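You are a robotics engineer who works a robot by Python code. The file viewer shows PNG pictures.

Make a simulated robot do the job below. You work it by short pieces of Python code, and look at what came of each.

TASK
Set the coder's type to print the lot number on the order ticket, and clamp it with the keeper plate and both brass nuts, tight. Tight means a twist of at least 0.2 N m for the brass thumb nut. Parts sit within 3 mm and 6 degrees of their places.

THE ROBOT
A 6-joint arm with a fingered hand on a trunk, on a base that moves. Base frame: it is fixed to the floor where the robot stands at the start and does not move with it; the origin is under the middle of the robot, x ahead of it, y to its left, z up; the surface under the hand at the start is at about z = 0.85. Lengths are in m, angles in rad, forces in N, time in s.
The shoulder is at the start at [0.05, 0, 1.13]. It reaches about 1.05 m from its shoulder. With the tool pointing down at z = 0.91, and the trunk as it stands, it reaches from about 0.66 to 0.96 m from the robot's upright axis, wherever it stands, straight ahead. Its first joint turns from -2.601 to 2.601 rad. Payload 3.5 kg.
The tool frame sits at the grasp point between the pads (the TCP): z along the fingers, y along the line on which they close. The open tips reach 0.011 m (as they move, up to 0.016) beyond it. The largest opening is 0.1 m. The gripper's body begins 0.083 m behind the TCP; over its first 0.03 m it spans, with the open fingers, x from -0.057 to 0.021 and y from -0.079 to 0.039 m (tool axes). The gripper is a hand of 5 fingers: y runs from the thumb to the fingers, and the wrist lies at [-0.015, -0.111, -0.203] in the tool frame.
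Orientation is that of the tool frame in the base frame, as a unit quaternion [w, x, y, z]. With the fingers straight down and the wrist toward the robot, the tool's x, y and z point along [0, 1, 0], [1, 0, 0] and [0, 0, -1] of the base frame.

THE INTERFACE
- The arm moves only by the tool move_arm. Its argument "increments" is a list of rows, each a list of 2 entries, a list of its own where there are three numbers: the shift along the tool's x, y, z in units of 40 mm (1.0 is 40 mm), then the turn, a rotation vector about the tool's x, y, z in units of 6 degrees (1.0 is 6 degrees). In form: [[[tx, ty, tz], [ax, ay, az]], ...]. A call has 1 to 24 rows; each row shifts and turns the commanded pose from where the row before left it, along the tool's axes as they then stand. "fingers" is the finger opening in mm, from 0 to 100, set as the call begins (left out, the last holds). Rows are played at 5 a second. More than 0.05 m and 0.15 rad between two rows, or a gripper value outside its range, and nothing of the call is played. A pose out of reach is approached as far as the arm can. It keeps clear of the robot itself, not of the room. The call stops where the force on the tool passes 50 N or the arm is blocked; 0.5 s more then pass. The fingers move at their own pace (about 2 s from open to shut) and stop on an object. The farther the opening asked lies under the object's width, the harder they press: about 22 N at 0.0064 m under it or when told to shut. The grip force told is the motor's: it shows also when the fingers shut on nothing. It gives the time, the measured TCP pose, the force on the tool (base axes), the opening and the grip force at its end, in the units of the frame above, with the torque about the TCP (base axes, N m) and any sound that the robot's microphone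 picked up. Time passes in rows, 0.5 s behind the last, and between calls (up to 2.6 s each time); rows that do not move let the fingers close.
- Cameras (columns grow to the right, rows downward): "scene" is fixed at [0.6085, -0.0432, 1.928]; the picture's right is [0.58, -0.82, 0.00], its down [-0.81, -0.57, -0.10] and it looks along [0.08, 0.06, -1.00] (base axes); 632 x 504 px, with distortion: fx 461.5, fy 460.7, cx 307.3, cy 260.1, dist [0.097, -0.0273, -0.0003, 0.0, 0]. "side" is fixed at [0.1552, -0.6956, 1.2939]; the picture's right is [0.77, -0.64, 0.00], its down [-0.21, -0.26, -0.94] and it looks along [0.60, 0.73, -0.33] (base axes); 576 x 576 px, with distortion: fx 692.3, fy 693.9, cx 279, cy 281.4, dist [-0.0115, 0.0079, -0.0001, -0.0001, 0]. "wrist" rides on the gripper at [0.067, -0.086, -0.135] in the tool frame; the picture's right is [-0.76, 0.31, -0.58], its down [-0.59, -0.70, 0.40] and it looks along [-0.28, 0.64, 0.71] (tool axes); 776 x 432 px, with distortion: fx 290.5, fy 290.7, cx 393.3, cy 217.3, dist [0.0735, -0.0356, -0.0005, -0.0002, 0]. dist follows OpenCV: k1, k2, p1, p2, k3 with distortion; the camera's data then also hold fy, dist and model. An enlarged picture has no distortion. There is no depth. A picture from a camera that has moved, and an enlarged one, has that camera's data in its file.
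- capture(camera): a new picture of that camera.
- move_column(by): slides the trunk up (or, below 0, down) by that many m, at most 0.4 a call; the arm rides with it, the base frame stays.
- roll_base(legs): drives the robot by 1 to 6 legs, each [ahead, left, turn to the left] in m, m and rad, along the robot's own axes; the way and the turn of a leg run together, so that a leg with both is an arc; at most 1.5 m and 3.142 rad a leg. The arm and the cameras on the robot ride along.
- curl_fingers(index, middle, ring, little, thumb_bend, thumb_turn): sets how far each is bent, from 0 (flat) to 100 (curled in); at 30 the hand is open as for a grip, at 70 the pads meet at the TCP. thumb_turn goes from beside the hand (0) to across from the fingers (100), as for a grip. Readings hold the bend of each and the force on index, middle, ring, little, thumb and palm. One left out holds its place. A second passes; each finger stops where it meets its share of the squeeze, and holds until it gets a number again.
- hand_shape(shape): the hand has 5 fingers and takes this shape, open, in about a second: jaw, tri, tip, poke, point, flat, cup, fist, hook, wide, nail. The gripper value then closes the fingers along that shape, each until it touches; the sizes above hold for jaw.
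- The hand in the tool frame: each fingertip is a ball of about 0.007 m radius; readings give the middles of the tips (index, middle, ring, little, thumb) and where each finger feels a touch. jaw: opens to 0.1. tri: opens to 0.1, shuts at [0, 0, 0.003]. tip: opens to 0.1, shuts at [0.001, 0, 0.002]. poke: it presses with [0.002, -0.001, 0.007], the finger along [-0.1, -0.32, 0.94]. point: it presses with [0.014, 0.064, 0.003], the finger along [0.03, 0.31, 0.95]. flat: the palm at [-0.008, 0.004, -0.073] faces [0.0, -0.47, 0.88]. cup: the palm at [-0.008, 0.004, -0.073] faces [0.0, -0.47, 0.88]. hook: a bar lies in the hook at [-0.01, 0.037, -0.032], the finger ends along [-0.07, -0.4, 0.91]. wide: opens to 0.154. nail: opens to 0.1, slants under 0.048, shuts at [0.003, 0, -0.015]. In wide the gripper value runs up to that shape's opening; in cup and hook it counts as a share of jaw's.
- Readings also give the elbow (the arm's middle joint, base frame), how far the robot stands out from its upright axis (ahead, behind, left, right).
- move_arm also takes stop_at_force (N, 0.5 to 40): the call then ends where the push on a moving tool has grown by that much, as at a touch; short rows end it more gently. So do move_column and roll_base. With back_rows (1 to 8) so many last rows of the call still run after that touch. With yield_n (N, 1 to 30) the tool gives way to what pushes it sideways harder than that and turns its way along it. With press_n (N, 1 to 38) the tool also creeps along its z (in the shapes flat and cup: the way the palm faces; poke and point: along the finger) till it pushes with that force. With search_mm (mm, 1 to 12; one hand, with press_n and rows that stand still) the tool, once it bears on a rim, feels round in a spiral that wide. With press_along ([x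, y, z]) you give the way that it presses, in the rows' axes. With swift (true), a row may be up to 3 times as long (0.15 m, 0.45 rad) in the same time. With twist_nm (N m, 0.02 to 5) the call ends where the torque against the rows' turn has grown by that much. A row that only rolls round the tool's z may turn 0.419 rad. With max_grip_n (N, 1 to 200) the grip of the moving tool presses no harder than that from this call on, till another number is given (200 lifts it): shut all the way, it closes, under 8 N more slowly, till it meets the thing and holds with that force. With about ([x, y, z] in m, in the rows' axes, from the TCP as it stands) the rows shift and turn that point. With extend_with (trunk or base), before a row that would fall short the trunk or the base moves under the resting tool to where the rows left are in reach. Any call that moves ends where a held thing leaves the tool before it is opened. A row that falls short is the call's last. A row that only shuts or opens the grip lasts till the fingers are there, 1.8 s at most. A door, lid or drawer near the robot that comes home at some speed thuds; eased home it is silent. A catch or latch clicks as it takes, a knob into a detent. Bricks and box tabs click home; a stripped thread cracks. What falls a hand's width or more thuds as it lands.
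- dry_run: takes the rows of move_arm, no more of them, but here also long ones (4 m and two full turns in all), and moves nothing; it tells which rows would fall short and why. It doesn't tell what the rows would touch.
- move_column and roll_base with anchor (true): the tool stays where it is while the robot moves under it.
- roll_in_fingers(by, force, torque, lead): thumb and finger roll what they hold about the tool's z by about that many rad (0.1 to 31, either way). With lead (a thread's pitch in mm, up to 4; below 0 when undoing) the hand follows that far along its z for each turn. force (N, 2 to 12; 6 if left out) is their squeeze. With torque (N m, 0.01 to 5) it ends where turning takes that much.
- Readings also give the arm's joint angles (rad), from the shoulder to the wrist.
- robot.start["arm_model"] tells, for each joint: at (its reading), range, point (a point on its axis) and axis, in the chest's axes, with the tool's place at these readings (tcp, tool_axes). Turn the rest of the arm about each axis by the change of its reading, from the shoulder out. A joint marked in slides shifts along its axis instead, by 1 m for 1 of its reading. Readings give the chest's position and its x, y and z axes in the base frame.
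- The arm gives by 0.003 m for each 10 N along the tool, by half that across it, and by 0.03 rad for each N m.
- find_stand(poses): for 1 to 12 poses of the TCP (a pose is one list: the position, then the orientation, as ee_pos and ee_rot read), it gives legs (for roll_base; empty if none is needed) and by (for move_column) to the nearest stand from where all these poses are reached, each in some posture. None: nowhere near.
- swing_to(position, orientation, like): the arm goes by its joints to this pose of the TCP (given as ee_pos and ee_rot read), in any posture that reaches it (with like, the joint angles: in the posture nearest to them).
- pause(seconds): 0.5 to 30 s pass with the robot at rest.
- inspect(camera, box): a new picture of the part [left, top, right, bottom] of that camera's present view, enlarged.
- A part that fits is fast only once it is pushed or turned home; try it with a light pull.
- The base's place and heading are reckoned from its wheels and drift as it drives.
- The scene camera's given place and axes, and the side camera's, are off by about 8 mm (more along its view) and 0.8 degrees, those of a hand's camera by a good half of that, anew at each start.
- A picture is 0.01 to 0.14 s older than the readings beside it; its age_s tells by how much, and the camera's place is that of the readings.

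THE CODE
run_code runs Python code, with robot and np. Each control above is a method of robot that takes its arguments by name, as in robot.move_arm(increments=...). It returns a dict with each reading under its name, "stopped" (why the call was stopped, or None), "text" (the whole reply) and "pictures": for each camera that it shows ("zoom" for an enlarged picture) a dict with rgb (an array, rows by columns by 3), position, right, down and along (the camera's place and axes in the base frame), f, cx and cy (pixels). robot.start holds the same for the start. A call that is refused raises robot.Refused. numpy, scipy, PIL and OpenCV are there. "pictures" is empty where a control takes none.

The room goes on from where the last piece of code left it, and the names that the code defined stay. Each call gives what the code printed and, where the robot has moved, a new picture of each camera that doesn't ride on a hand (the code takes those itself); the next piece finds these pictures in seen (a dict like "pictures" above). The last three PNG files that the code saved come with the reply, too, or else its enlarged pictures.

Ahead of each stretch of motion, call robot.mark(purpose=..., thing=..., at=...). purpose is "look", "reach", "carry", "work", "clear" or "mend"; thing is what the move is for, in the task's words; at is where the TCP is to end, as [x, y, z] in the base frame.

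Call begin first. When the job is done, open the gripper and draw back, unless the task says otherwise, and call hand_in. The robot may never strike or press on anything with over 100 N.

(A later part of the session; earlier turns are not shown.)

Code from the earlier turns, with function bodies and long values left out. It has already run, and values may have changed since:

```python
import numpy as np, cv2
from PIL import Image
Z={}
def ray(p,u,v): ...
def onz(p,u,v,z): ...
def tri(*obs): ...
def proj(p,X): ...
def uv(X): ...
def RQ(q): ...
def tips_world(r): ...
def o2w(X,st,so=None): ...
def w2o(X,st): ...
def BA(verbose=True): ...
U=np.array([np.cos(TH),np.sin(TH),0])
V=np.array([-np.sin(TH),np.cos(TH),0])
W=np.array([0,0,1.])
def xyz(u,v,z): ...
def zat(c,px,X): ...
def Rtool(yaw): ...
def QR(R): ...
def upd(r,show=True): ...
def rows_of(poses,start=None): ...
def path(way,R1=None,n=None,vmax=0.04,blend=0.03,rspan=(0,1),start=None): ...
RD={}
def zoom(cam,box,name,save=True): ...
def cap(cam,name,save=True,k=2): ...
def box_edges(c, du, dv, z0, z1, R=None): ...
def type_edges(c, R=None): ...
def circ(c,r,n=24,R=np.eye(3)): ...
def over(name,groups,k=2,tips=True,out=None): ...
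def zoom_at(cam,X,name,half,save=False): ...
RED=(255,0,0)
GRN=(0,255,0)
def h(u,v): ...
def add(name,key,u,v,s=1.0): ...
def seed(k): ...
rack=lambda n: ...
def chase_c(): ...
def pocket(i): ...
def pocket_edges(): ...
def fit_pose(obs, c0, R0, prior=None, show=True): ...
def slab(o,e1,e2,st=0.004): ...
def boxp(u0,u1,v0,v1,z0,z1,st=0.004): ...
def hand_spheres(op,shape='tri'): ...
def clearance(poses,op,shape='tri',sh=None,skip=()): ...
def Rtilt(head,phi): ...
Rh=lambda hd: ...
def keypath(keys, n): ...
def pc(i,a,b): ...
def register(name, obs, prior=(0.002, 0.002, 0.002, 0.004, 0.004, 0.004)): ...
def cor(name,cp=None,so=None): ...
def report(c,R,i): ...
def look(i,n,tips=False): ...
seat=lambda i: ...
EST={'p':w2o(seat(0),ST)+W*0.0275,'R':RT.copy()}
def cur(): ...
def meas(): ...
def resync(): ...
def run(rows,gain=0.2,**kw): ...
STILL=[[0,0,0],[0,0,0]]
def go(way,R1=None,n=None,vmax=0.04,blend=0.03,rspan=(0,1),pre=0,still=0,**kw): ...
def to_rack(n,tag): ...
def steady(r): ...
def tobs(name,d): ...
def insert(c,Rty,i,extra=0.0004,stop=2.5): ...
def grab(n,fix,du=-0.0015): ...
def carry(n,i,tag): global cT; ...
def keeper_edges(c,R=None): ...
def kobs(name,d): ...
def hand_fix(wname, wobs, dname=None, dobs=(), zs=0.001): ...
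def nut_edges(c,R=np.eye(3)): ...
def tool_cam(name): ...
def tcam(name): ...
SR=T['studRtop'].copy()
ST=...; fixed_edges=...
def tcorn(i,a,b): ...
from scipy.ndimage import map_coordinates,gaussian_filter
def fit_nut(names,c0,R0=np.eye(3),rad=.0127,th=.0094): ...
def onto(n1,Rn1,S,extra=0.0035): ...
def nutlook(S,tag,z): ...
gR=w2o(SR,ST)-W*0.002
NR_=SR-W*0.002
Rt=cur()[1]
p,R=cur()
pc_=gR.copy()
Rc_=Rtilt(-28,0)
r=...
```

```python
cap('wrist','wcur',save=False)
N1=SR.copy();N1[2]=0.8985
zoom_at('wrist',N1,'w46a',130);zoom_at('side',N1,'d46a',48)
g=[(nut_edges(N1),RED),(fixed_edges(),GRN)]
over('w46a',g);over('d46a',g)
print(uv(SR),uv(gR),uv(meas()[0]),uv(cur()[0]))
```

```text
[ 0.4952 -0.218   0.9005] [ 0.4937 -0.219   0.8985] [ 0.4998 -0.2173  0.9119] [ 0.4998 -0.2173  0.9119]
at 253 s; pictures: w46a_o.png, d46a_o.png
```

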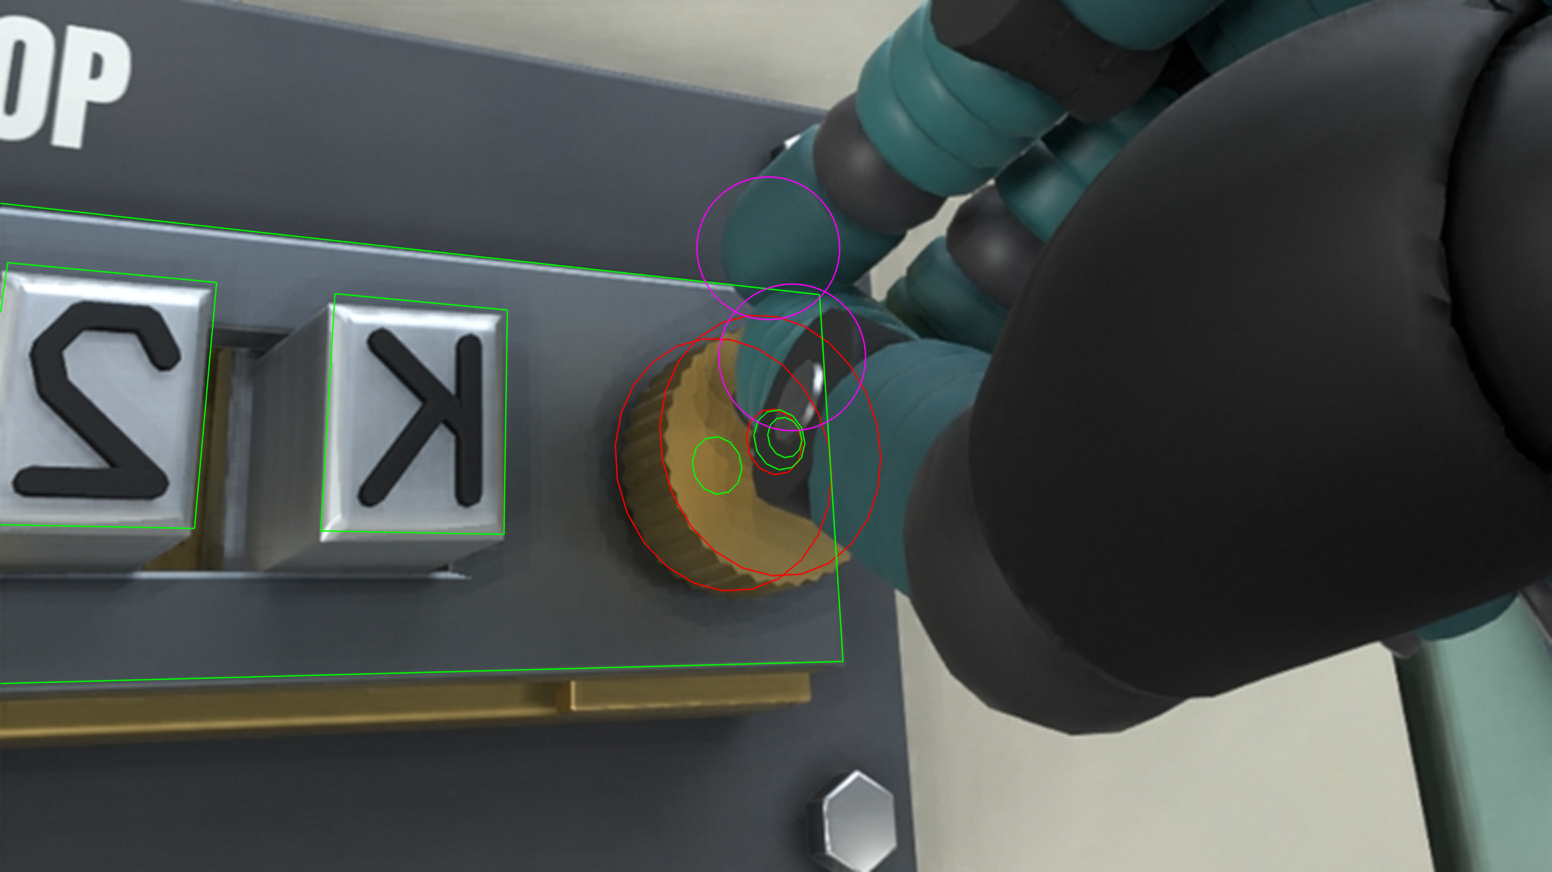

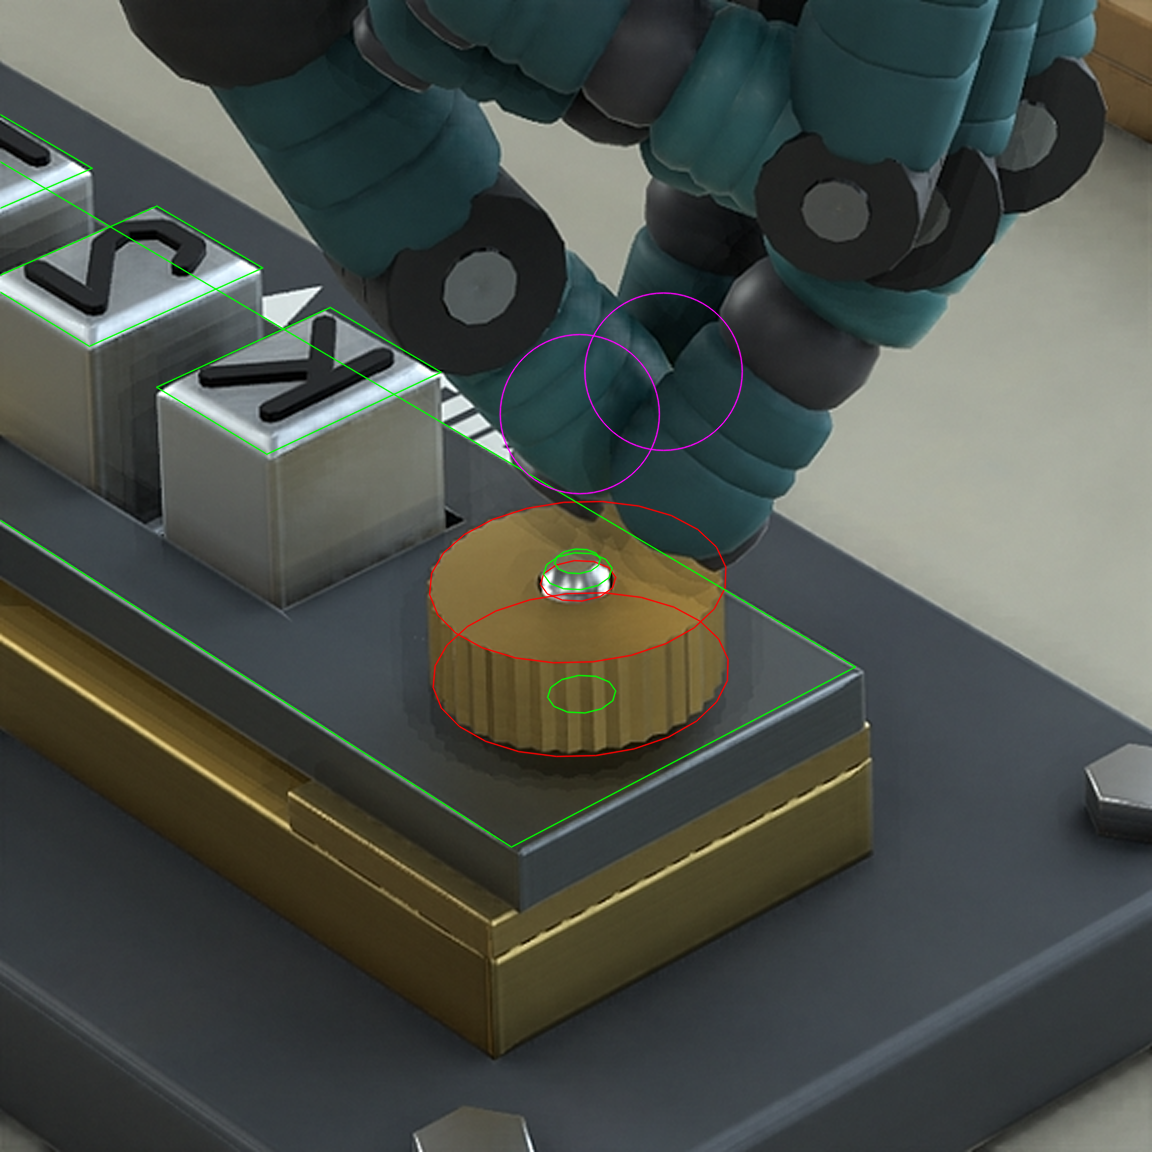

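```python
for k in list(RD)[-22:]:
    r=RD[k]
    if k[0]=='w' and k!='wcur':
        print(k,r['time_s'],uv(r['ee_pos']),'F',r['ft_force'],'M',r['wrist_torque'],'op',r['opening'],r['shape'],'ff',r['finger forces'],'bend',r['bend'])
        print('    tips',[r['fingertips'][i] for i in (0,1,4)],'touch',r.get('touch'))
import os;print(sorted([f for f in os.listdir('.') if f[1:3] in('40','41','42','43','44','45')]))
print(os.getcwd())
```

```text
w37a 130.7 [ 0.495  -0.2144  0.9229] F [0.3, 0.4, -0.7] M [-0.01, 0.01, 0.03] op 0.0262 tip ff [5.1, 0.0, 0.0, 0.0, 5.2, 0.0] bend [62.0, 100.0, 100.0, 100.0, 61.0, 100.0]
    tips [[0.0008, 0.0174, 0.003], [-0.0084, -0.0154, -0.0484], [-0.0002, -0.0189, 0.003]] touch [[0.0001, 0.0113, 0.0035], None, None, None, [0.0003, -0.0125, 0.0037]]
w38a 132.6 [ 0.4961 -0.2204  0.9068] F [-0.4, 0.6, 0.3] M [-0.01, -0.02, -0.03] op 0.0267 tip ff [4.2, 0.0, 0.0, 0.1, 5.1, 0.1] bend [63.0, 100.0, 100.0, 100.0, 60.0, 100.0]
    tips [[0.0011, 0.0172, 0.003], [-0.0084, -0.0152, -0.0494], [0.0011, -0.0199, 0.003]] touch [[0.0008, 0.0108, 0.0026], None, None, None, [0.0005, -0.0132, 0.0025]]
w39a 134.3 [ 0.4937 -0.2208  0.9033] F [0.5, 0.1, -1.8] M [0.0, 0.06, 0.0] op 0.0266 tip ff [4.7, 0.1, 0.1, 0.0, 4.5, 0.0] bend [63.0, 100.0, 100.0, 100.0, 61.0, 100.0]
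    tips [[0.0011, 0.0172, 0.003], [-0.0084, -0.0152, -0.0494], [0.0011, -0.0199, 0.003]] touch [[0.0013, 0.012, 0.0033], None, None, None, [-0.0005, -0.0142, 0.0026]]
w40a 168.3 [ 0.4942 -0.2208  0.9001] F [-0.5, 0.2, 0.9] M [-0.01, -0.02, 0.02] op 0.0319 tip ff [0.1, 0.0, 0.0, 0.0, 0.0, 0.0] bend [60.0, 94.0, 96.0, 100.0, 60.0, 100.0]
    tips [[0.0076, 0.0196, 0.0041], [-0.0082, -0.0129, -0.038], [-0.0086, -0.0209, 0.0028]] touch None
w41a 235.2 [ 0.4802 -0.2191  0.8992] F [-1.2, 2.8, -0.3] M [-0.02, 0.0, 0.04] op 0.0347 tip ff [0.0, 0.0, 0.1, 0.0, 2.4, 0.0] bend [58.0, 91.0, 93.0, 96.0, 58.0, 100.0]
    tips [[0.0001, 0.0224, 0.0032], [-0.0095, -0.0107, -0.0312], [-0.0005, -0.0233, 0.003]] touch [None, None, None, None, [0.0052, -0.0189, 0.0037]]
w42a 241.3 [ 0.4917 -0.218   0.9324] F [-0.4, 0.2, 0.4] M [0.0, 0.0, 0.02] op 0.0975 tri ff [0.0, 0.1, 0.0, 0.1, 0.0, 0.0] bend [31.0, 35.0, 93.0, 96.0, 30.0, 98.0]
    tips [[0.0084, 0.055, 0.0002], [-0.0096, 0.0501, 0.0039], [0.0003, -0.0569, 0.0046]] touch None
w43a 243.3 [ 0.4952 -0.2225  0.8961] F [-0.5, 0.4, 0.6] M [0.01, -0.01, 0.01] op 0.0385 tri ff [0.0, 0.0, 0.1, 0.1, 0.1, 0.1] bend [54.0, 54.0, 93.0, 96.0, 55.0, 100.0]
    tips [[0.0081, 0.0277, 0.0034], [-0.0088, 0.0274, 0.0043], [-0.0003, -0.028, 0.0023]] touch None
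w44a 246.0 [ 0.4932 -0.2177  0.8983] F [-3.5, 0.7, 0.6] M [0.01, 0.0, 0.01] op 0.0186 tri ff [7.1, 9.2, 0.0, 0.0, 17.6, 0.0] bend [65.0, 63.0, 100.0, 100.0, 62.0, 100.0]
    tips [[0.0093, 0.0144, 0.0035], [-0.008, 0.0163, 0.003], [0.0011, -0.0183, 0.0029]] touch [[0.0062, 0.011, 0.0031], [-0.0079, 0.0108, 0.0033], None, None, [0.0, -0.0138, 0.003]]
w44b 252.1 [ 0.4983 -0.2175  0.899 ] F [14.1, 0.8, 2.5] M [0.04, -0.06, 0.03] op 0.004 tri ff [0.0, 14.2, 0.1, 0.1, 19.3, 0.0] bend [69.0, 64.0, 100.0, 100.0, 73.0, 96.0]
    tips [[0.0088, 0.0081, 0.0016], [-0.0046, 0.0123, 0.0039], [0.0126, 0.0031, -0.0043]] touch [None, [-0.0041, 0.0092, 0.0036], None, None, [0.0092, 0.0022, 0.0022]]
w46a 253.4 [ 0.4998 -0.2173  0.9119] F [-0.1, -0.3, -0.7] M [-0.03, 0.0, 0.02] op 0.0001 tri ff [0.1, 0.0, 0.0, 0.0, 0.0, 0.1] bend [71.0, 72.0, 100.0, 100.0, 72.0, 100.0]
    tips [[0.0091, 0.0064, 0.002], [-0.0091, 0.0032, 0.0031], [0.0027, -0.0026, 0.0011]] touch None
['d40a_o.png', 'd41a_o.png', 'd42a.png', 'd42a_o.png', 'd42b.png', 'd43a_o.png', 'd44b.png', 'd45a.png', 'w40a_o.png', 'w41a_o.png', 'w42a_o.png', 'w43a_o.png', 'w44a.png', 'w44b.png']
/workdir/runs/start0
at 253 s; pictures: none, as the robot has not moved
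```

```python
tgt=w2o(SR,ST);tgt[2]=0.9015
robot.mark(purpose='reach',thing='brass thumb nut',at=list(map(float,tgt)))
p,R=cur()
P=keypath([(p,-28,0),((p+tgt)/2*np.array([1,1,0])+W*0.920,-12,0),(tgt*np.array([1,1,0])+W*0.916,10,0),(tgt,14,0)],12)
r=run(rows_of(P)+[STILL],fingers=42,max_grip_n=200,stop_at_force=6)
cap('wrist','wcur',save=False)
zoom_at('wrist',N1,'w47a',130);zoom_at('side',N1,'d47a',48)
over('w47a',g);over('d47a',g)
print(r['fingertips'])
```

```text
t 256.4 stop None | pos [ 0.5106 -0.1785  0.9022] uv [ 0.4944 -0.2194  0.9022] rot err [ 0.1  -0.4  13.98] | F [0.9, -0.2, -0.8] M [0.0, 0.01, -0.01] open 0.0427 grip 0.1 ff [0.1, 0.0, 0.0, 0.1, 0.0, 0.0]
  reading - estimate mm [ 0.7 -0.4  0.7]
[[0.0092, 0.0283, 0.0039], [-0.0089, 0.0274, 0.0044], [-0.0228, -0.0164, -0.0402], [-0.0329, -0.0163, -0.0493], [-0.0001, -0.0291, 0.0034]]
at 256 s; pictures: scene, side, w47a_o.png, d47a_o.png
```

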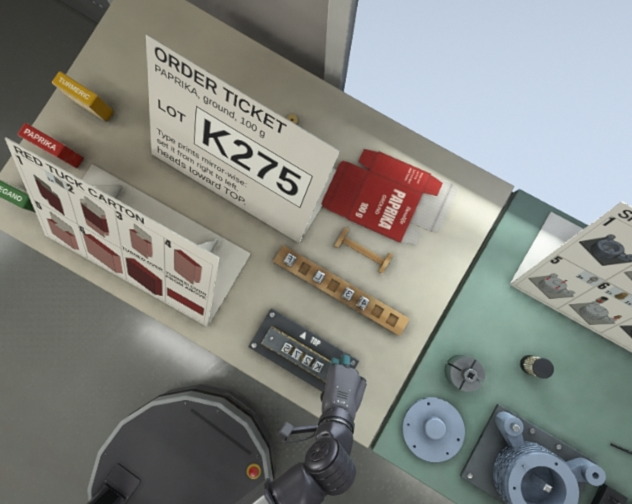

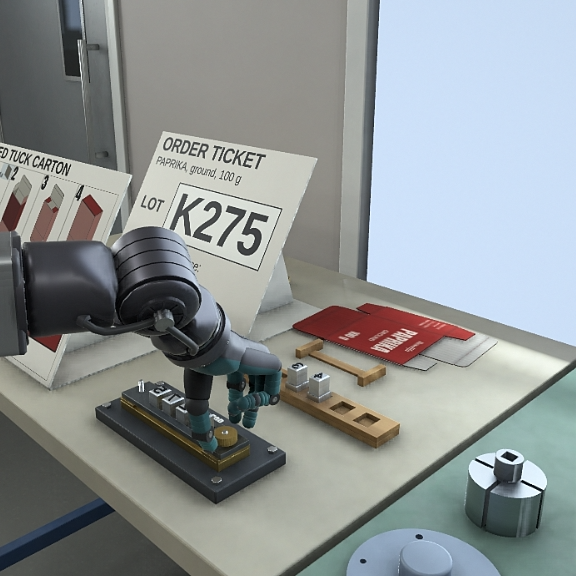

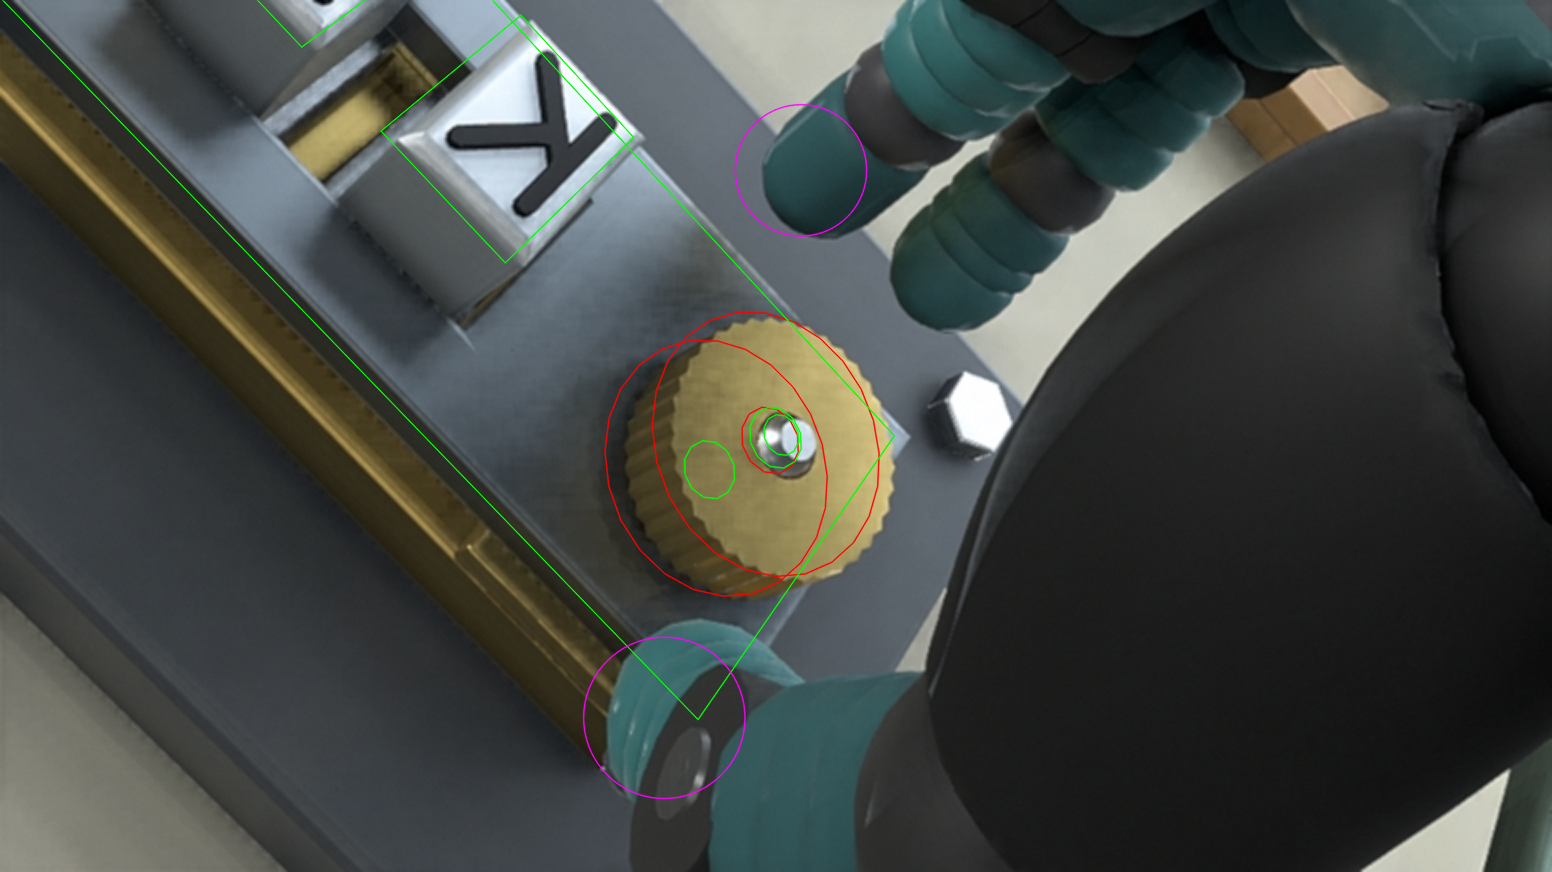

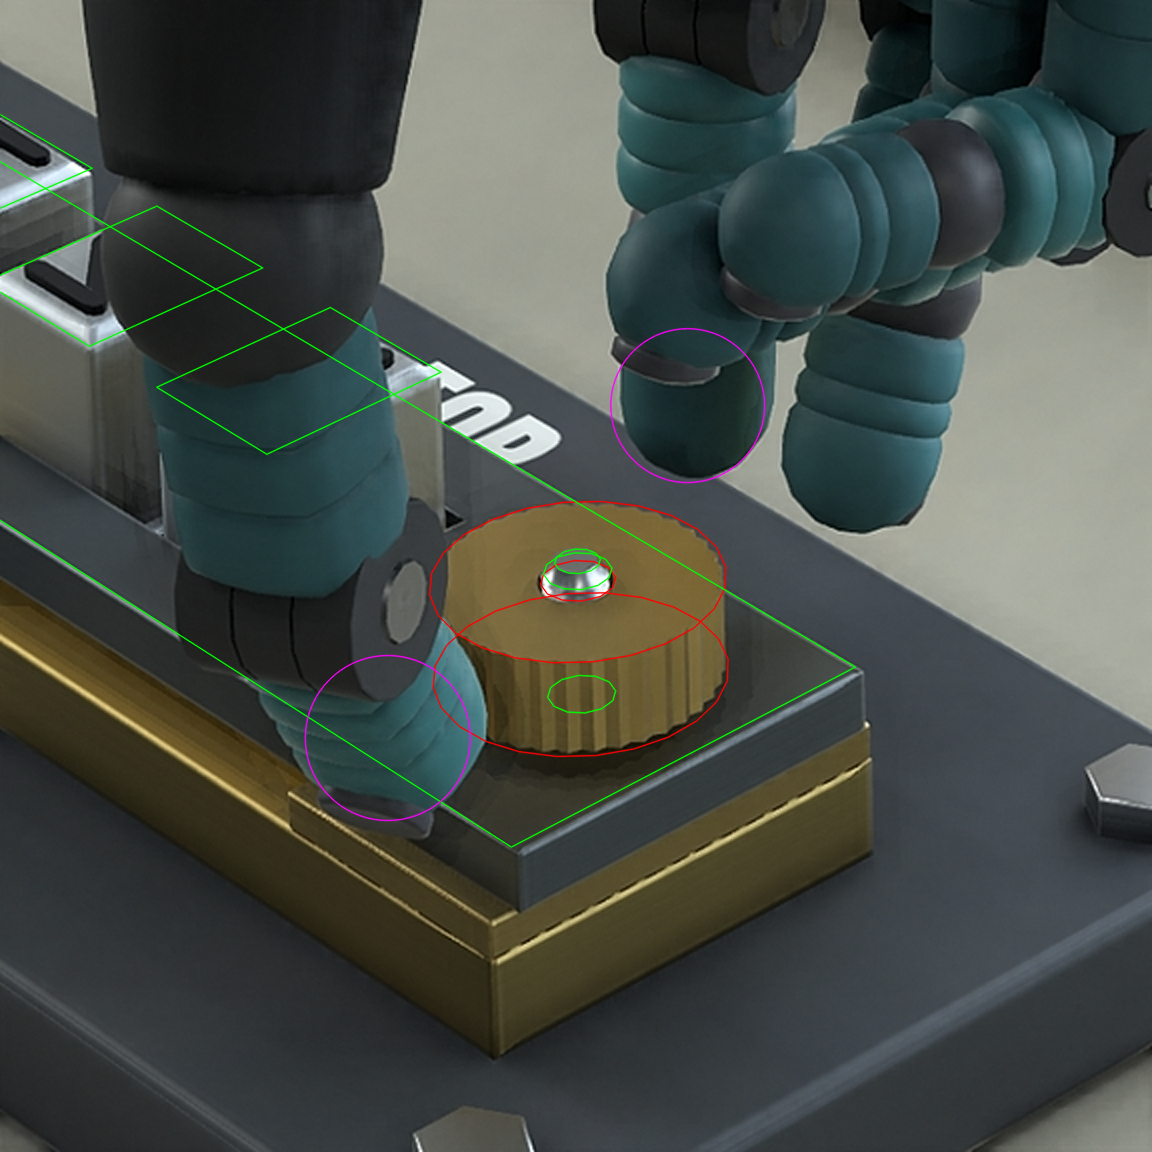

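```python
p,R=cur();q=p.copy();q[2]=0.8977
r=go([q],n=2,stop_at_force=3)
r=run([STILL]*3,fingers=0)
def st(r): print('tips',[r['fingertips'][i] for i in (0,1,4)],'\ntouch',r.get('touch'),'bend',r['bend'])
st(r)
cap('wrist','wcur',save=False)
zoom_at('wrist',N1,'w48a',65,save=True);zoom_at('side',N1,'d48a',48,save=True)
print(r['text'][-400:])
```

```text
t 257.2 stop None | pos [ 0.5117 -0.1784  0.8986] uv [ 0.4955 -0.2194  0.8986] rot err [ 0.1  -0.4  13.89] | F [-0.4, 0.5, -0.6] M [0.02, 0.05, 0.01] open 0.0427 grip 0.1 ff [0.0, 0.0, 0.0, 0.1, 0.0, 0.0]
  reading - estimate mm [ 1.7 -0.3  0.9]
t 259.1 stop None | pos [ 0.5112 -0.1786  0.8984] uv [ 0.495  -0.2195  0.8984] rot err [ 0.1  -0.4  13.98] | F [-1.5, -0.3, 0.3] M [0.0, -0.04, 0.03] open 0.0179 grip 18.8 ff [6.4, 6.1, 0.0, 0.1, 14.1, 0.0]
  reading - estimate mm [ 0.8 -0.4  0.5]
tips [[0.0085, 0.0143, 0.0042], [-0.0091, 0.0124, 0.0033], [-0.0005, -0.0182, 0.0025]] 
touch [[0.0071, 0.0112, 0.003], [-0.0072, 0.0085, 0.0026], None, None, [0.0004, -0.0131, 0.002]] bend [64.0, 65.0, 97.0, 100.0, 61.0, 100.0]
0.337, 1.515, 0.0, 0.07, 0.452, -1.021, -0.801]
elbow: [0.3155, -0.196, 1.1072]
joints allow a turn about the tool's z of: [2.793, -1.745]
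trunk travel left (down, up): [-0.625, 0.085]
robot x, y, heading: [-0.1574, -0.0511, -0.002]
stands out: [0.722, 0.351, 0.311, 0.31]
chest position: [-0.1594, -0.0502, 1.1294]
chest axes: [[1.0, 0.0019, 0.0008], [-0.0019, 1.0, -0.0002], [-0.0008, 0.0002, 1.0]]
at 259 s; pictures: scene, side, w48a.png, d48a.png
```

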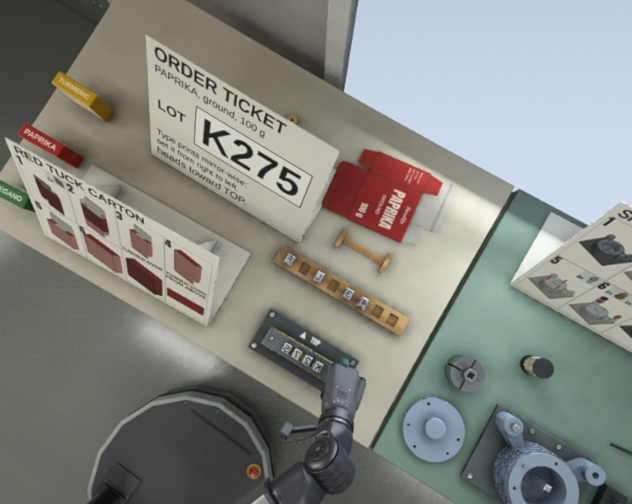

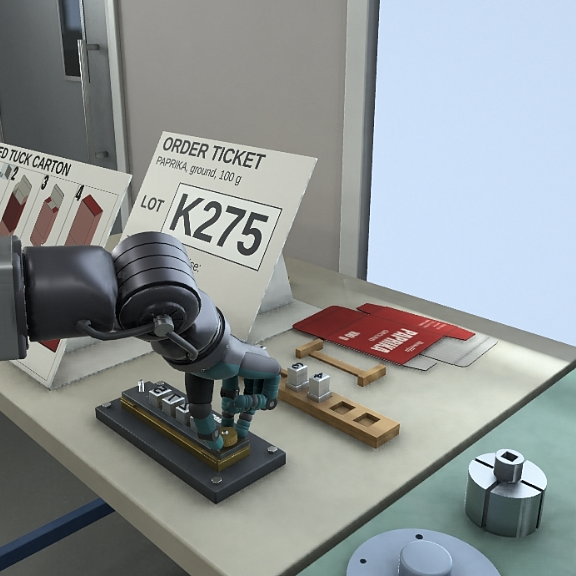

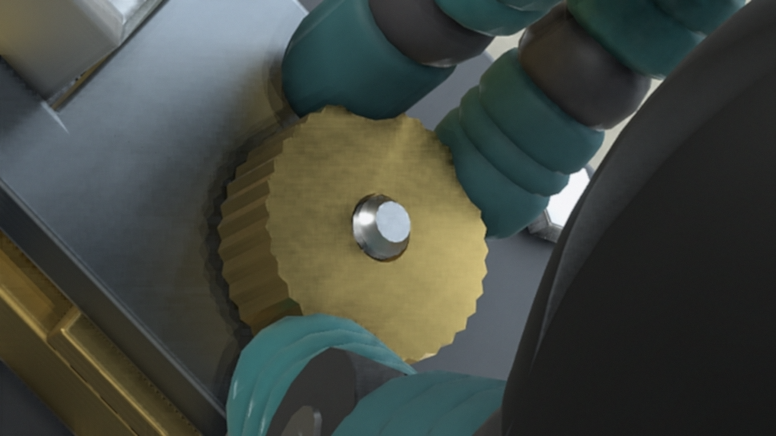

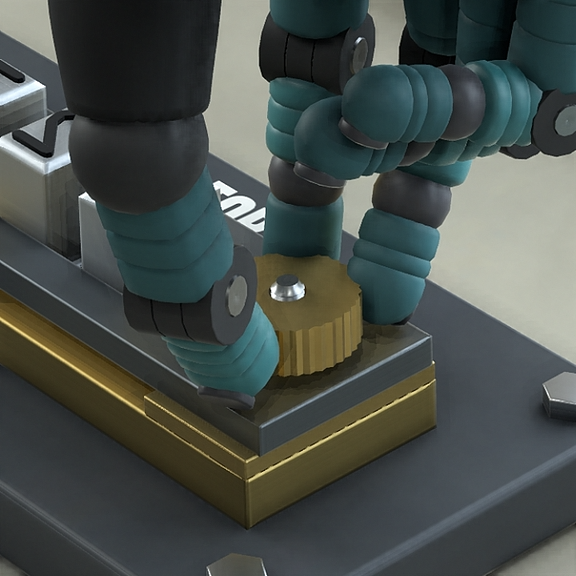

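```python
robot.mark(purpose='work',thing='brass thumb nut',at=list(map(float,cur()[0])))
def tw(deg,n,**kw):
    r=run([[[0,0,0],[0,0,deg/n/6]]]*n+[STILL]*kw.pop('still',1),**kw);st(r);print(r['text'].splitlines()[-1]);return r
r=tw(8,3,twist_nm=0.3)
cap('wrist','wcur',save=False)
zoom_at('wrist',N1,'w49a',65,save=True);zoom_at('side',N1,'d49a',48,save=True)
print([robot.capture(camera='wrist').get('wrist_torque') for _ in range(4)])
```

```text
t 260.4 stop None | pos [ 0.5113 -0.1788  0.8985] uv [ 0.4951 -0.2197  0.8985] rot err [-0.08 -0.08  6.05] | F [-0.3, -3.0, -0.3] M [-0.01, 0.02, 0.11] open 0.0155 grip 22.3 ff [9.1, 8.3, 0.0, 0.0, 17.7, 0.0]
  reading - estimate mm [ 0.8 -0.5  0.5]
tips [[0.0085, 0.0143, 0.0042], [-0.0091, 0.0124, 0.0033], [-0.0021, -0.0177, 0.0017]] 
touch [[0.0078, 0.0096, 0.0048], [-0.0056, 0.0105, 0.003], None, None, [-0.0007, -0.0135, 0.0018]] bend [65.0, 65.0, 100.0, 100.0, 65.0, 100.0]
chest axes: [[1.0, 0.0018, 0.0006], [-0.0018, 1.0, -0.0001], [-0.0006, 0.0001, 1.0]]
[None, None, None, None]
at 260 s; pictures: scene, side, w49a.png, d49a.png
```

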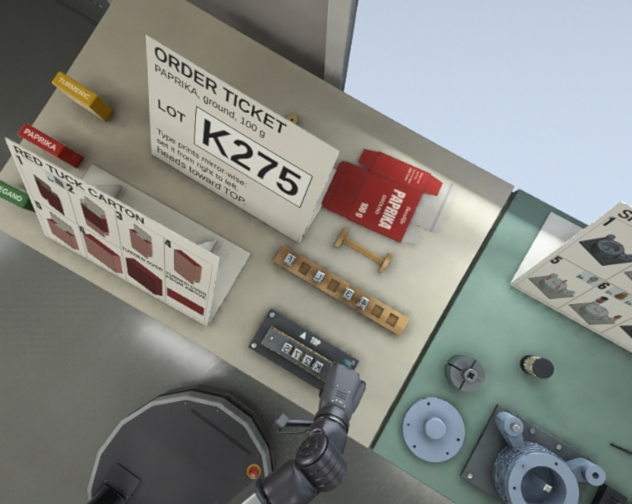

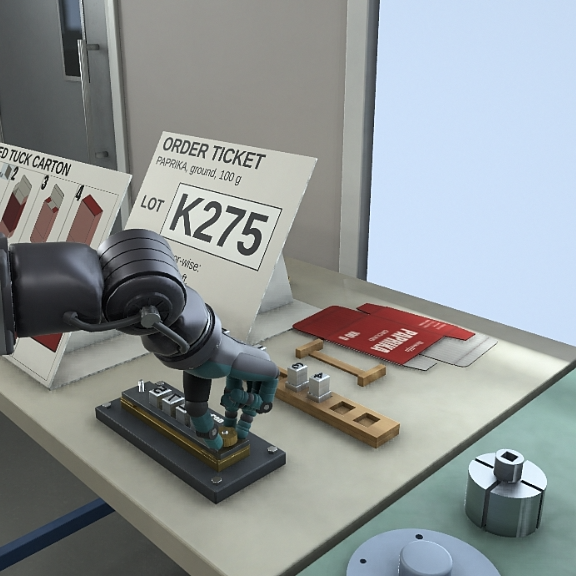

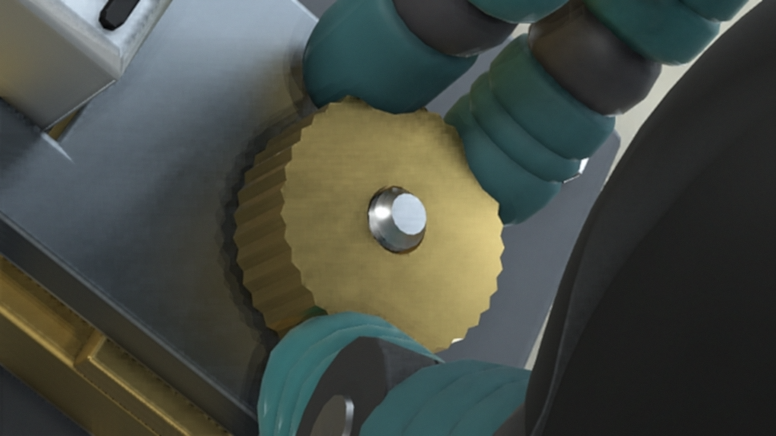

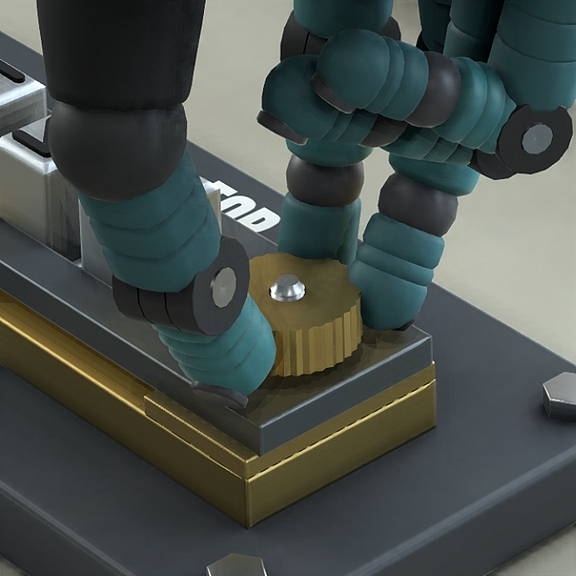

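```python
r=tw(9,2,twist_nm=0.2)
cap('wrist','wcur',save=False)
zoom_at('wrist',N1,'w50a',65,save=True);zoom_at('side',N1,'d50a',48,save=True)
```

```text
t 261.3 stop None | pos [ 0.5116 -0.1804  0.8968] uv [ 0.4953 -0.2214  0.8968] rot err [-0.24 -0.09 -2.72] | F [-0.7, -2.6, 0.1] M [0.01, -0.03, 0.13] open 0.0149 grip 22.3 ff [10.4, 10.1, 0.0, 0.1, 21.5, 0.0]
  reading - estimate mm [ 0.8 -2.  -1.3]
tips [[0.0087, 0.014, 0.0028], [-0.0072, 0.0129, 0.003], [-0.0026, -0.018, 0.002]] 
touch [[0.0068, 0.0103, 0.0031], [-0.0046, 0.0108, 0.0031], None, None, [-0.0006, -0.0145, 0.0015]] bend [65.0, 65.0, 100.0, 100.0, 65.0, 100.0]
chest axes: [[1.0, 0.0019, 0.0007], [-0.0019, 1.0, 0.0], [-0.0007, 0.0, 1.0]]
at 261 s; pictures: scene, side, w50a.png, d50a.png
```

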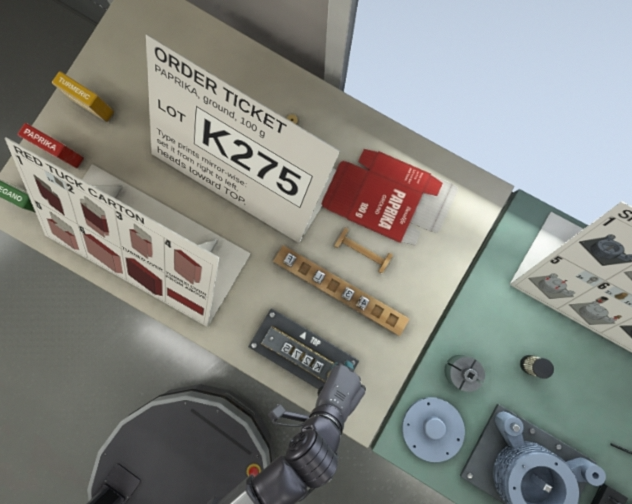

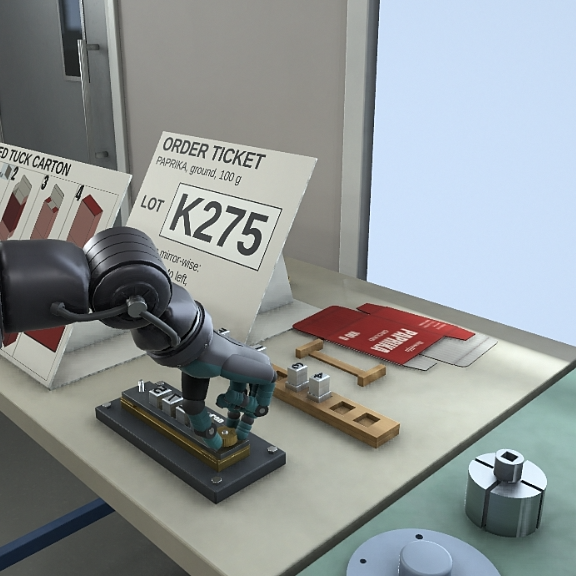

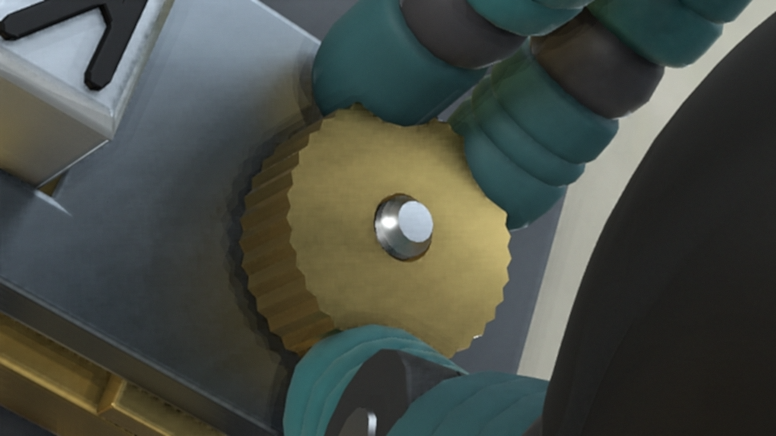

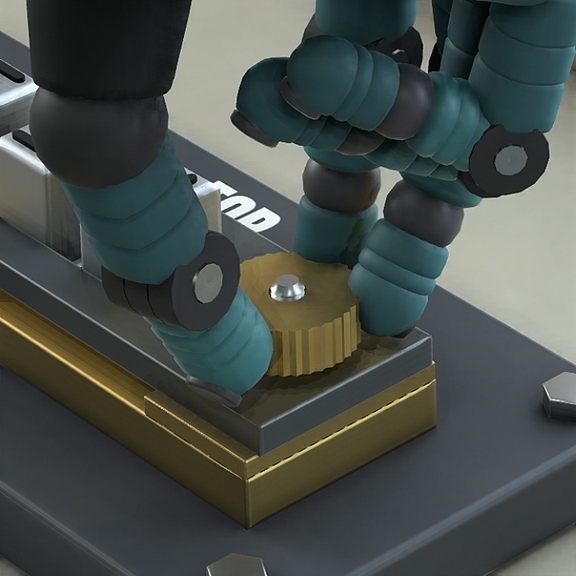

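```python
ims=[]
for n in ['d42a','d45a','d46a','d47a','d48a','d49a','d50a']:
    c=cor(n);u,v=proj(c,N1-W*0.005)[0]
    im=Z[n]['rgb'];print(n,im.shape,round(u,1),round(v,1),c['f'])
    s=c['f']/cor('d48a')['f']
    M=np.array([[4/s,0,380-4/s*u],[0,4/s,-10-4/s*(v-10*s)+0]])
    M=np.array([[4/s,0,330-4/s*u],[0,4/s,-20-4/s*v]])
    ims.append(cv2.warpAffine(im,M,(700,260),flags=cv2.INTER_CUBIC))
ims.append(ims[0]*0)
out=np.vstack([np.hstack(ims[i:i+2]) for i in range(0,8,2)])
Image.fromarray(np.clip(out.astype(float)*1.6,0,255).astype(np.uint8)).save('knurl.png')
```

```text
d42a (576, 576, 3) 289.3 296.5 4147.9
d45a (576, 576, 3) 289.3 296.5 4147.9
d46a (576, 576, 3) 289.3 314.5 4147.9
d47a (576, 576, 3) 289.3 314.5 4147.9
d48a (576, 576, 3) 289.3 314.5 4147.9
d49a (576, 576, 3) 289.3 314.5 4147.9
d50a (576, 576, 3) 289.3 314.5 4147.9
at 261 s; pictures: knurl.png
```

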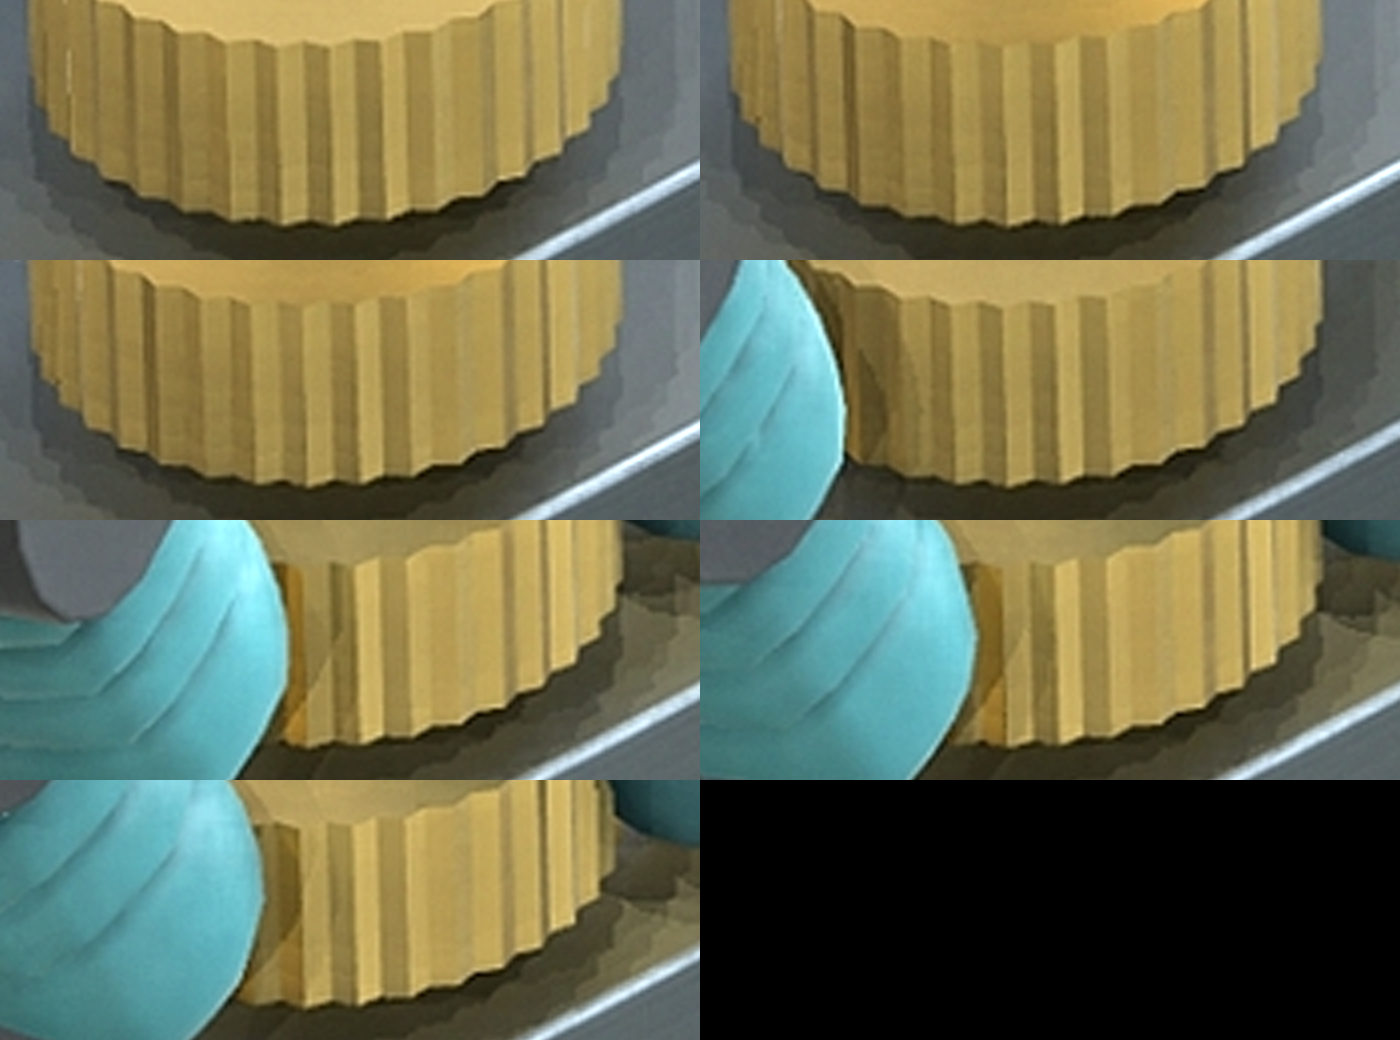

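```python
def topface(n,px=None,S=SR,z=0.8985,half=0.016,N=480):
    c=cor(n);C=np.array([S[0],S[1],z])
    if px is not None:
        C=onz(c,px[0],px[1],S[2]);C[2]=z
    a=np.linspace(half,-half,N);uu,vv=np.meshgrid(a,a,indexing='ij')
    P=C+uu[...,None]*U+vv[...,None]*V
    q=proj(c,P.reshape(-1,3)).reshape(N,N,2).astype(np.float32)
    return cv2.remap(Z[n]['rgb'],q[...,0],q[...,1],cv2.INTER_CUBIC)
F=[topface('w47a',(798/2,440/2)),topface('w48a',(393,220)),topface('w49a',(409,212)),topface('w50a',(415,219))]
def hp(im):
    g_=im.astype(float).mean(2);return (gaussian_filter(g_,1.2)-gaussian_filter(g_,9))/gaussian_filter(g_,9)
out=np.vstack([np.hstack(F),np.hstack([np.repeat(np.clip(128+hp(f)*3500,0,255)[...,None],3,2) for f in F])]).astype(np.uint8)
Image.fromarray(out).save('tops.png')
yy,xx=np.mgrid[:480,:480];rr=np.hypot(yy-239.5,xx-239.5)
def rotmatch(a,b,rng=np.arange(-20,20.1,1)):
    ha,hb=hp(a),hp(b)
    ok=lambda im:cv2.erode((((im[...,0].astype(int)-im[...,2])>35)&(rr>70)&(rr<175)).astype(np.uint8),np.ones((25,25)))
    ma,mb=ok(a),ok(b);res=[]
    for t in rng:
        best=-1
        for dx in(-4,-2,0,2,4):
          for dy in(-4,-2,0,2,4):
            M=cv2.getRotationMatrix2D((239.5,239.5),-t,1);M[:,2]+=[dx,dy]
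            w_=cv2.warpAffine(ha,M,(480,480));m=(cv2.warpAffine(ma,M,(480,480))>0)&(mb>0)
            best=max(best,np.corrcoef(w_[m],hb[m])[0,1])
        res.append(best)
    j=np.argmax(res);return rng[j],np.round(res,2)
for i in range(3): print(rotmatch(F[i],F[i+1]))
```

```text
(np.float64(-9.0), array([ 0.01,  0.02,  0.02,  0.02,  0.01, -0.  , -0.  ,  0.01,  0.03,  0.06,  0.08,  0.09,  0.09,  0.08,  0.08,  0.09,  0.09,  0.07,  0.05,  0.04,  0.04,
        0.05,  0.05,  0.03,  0.01,  0.02,  0.04,  0.04,  0.04,  0.02,  0.03,  0.03,  0.02,  0.01,  0.01, -0.01, -0.01, -0.03, -0.02, -0.  ,  0.01]))
(np.float64(-20.0), array([0.16, 0.15, 0.14, 0.13, 0.14, 0.14, 0.14, 0.13, 0.11, 0.1 , 0.07, 0.04, 0.02, 0.  , 0.  , 0.  , 0.01, 0.02, 0.02, 0.03, 0.06, 0.08, 0.1 , 0.1 , 0.1 ,
       0.11, 0.11, 0.12, 0.11, 0.11, 0.11, 0.09, 0.08, 0.07, 0.07, 0.08, 0.08, 0.06, 0.05, 0.05, 0.05]))
(np.float64(2.0), array([0.09, 0.08, 0.06, 0.06, 0.06, 0.06, 0.07, 0.07, 0.06, 0.06, 0.07, 0.08, 0.07, 0.06, 0.05, 0.04, 0.03, 0.05, 0.08, 0.11, 0.13, 0.15, 0.15, 0.14, 0.13,
       0.1 , 0.08, 0.08, 0.09, 0.09, 0.09, 0.13, 0.14, 0.12, 0.12, 0.11, 0.09, 0.11, 0.12, 0.13, 0.13]))
at 261 s; pictures: tops.png
```

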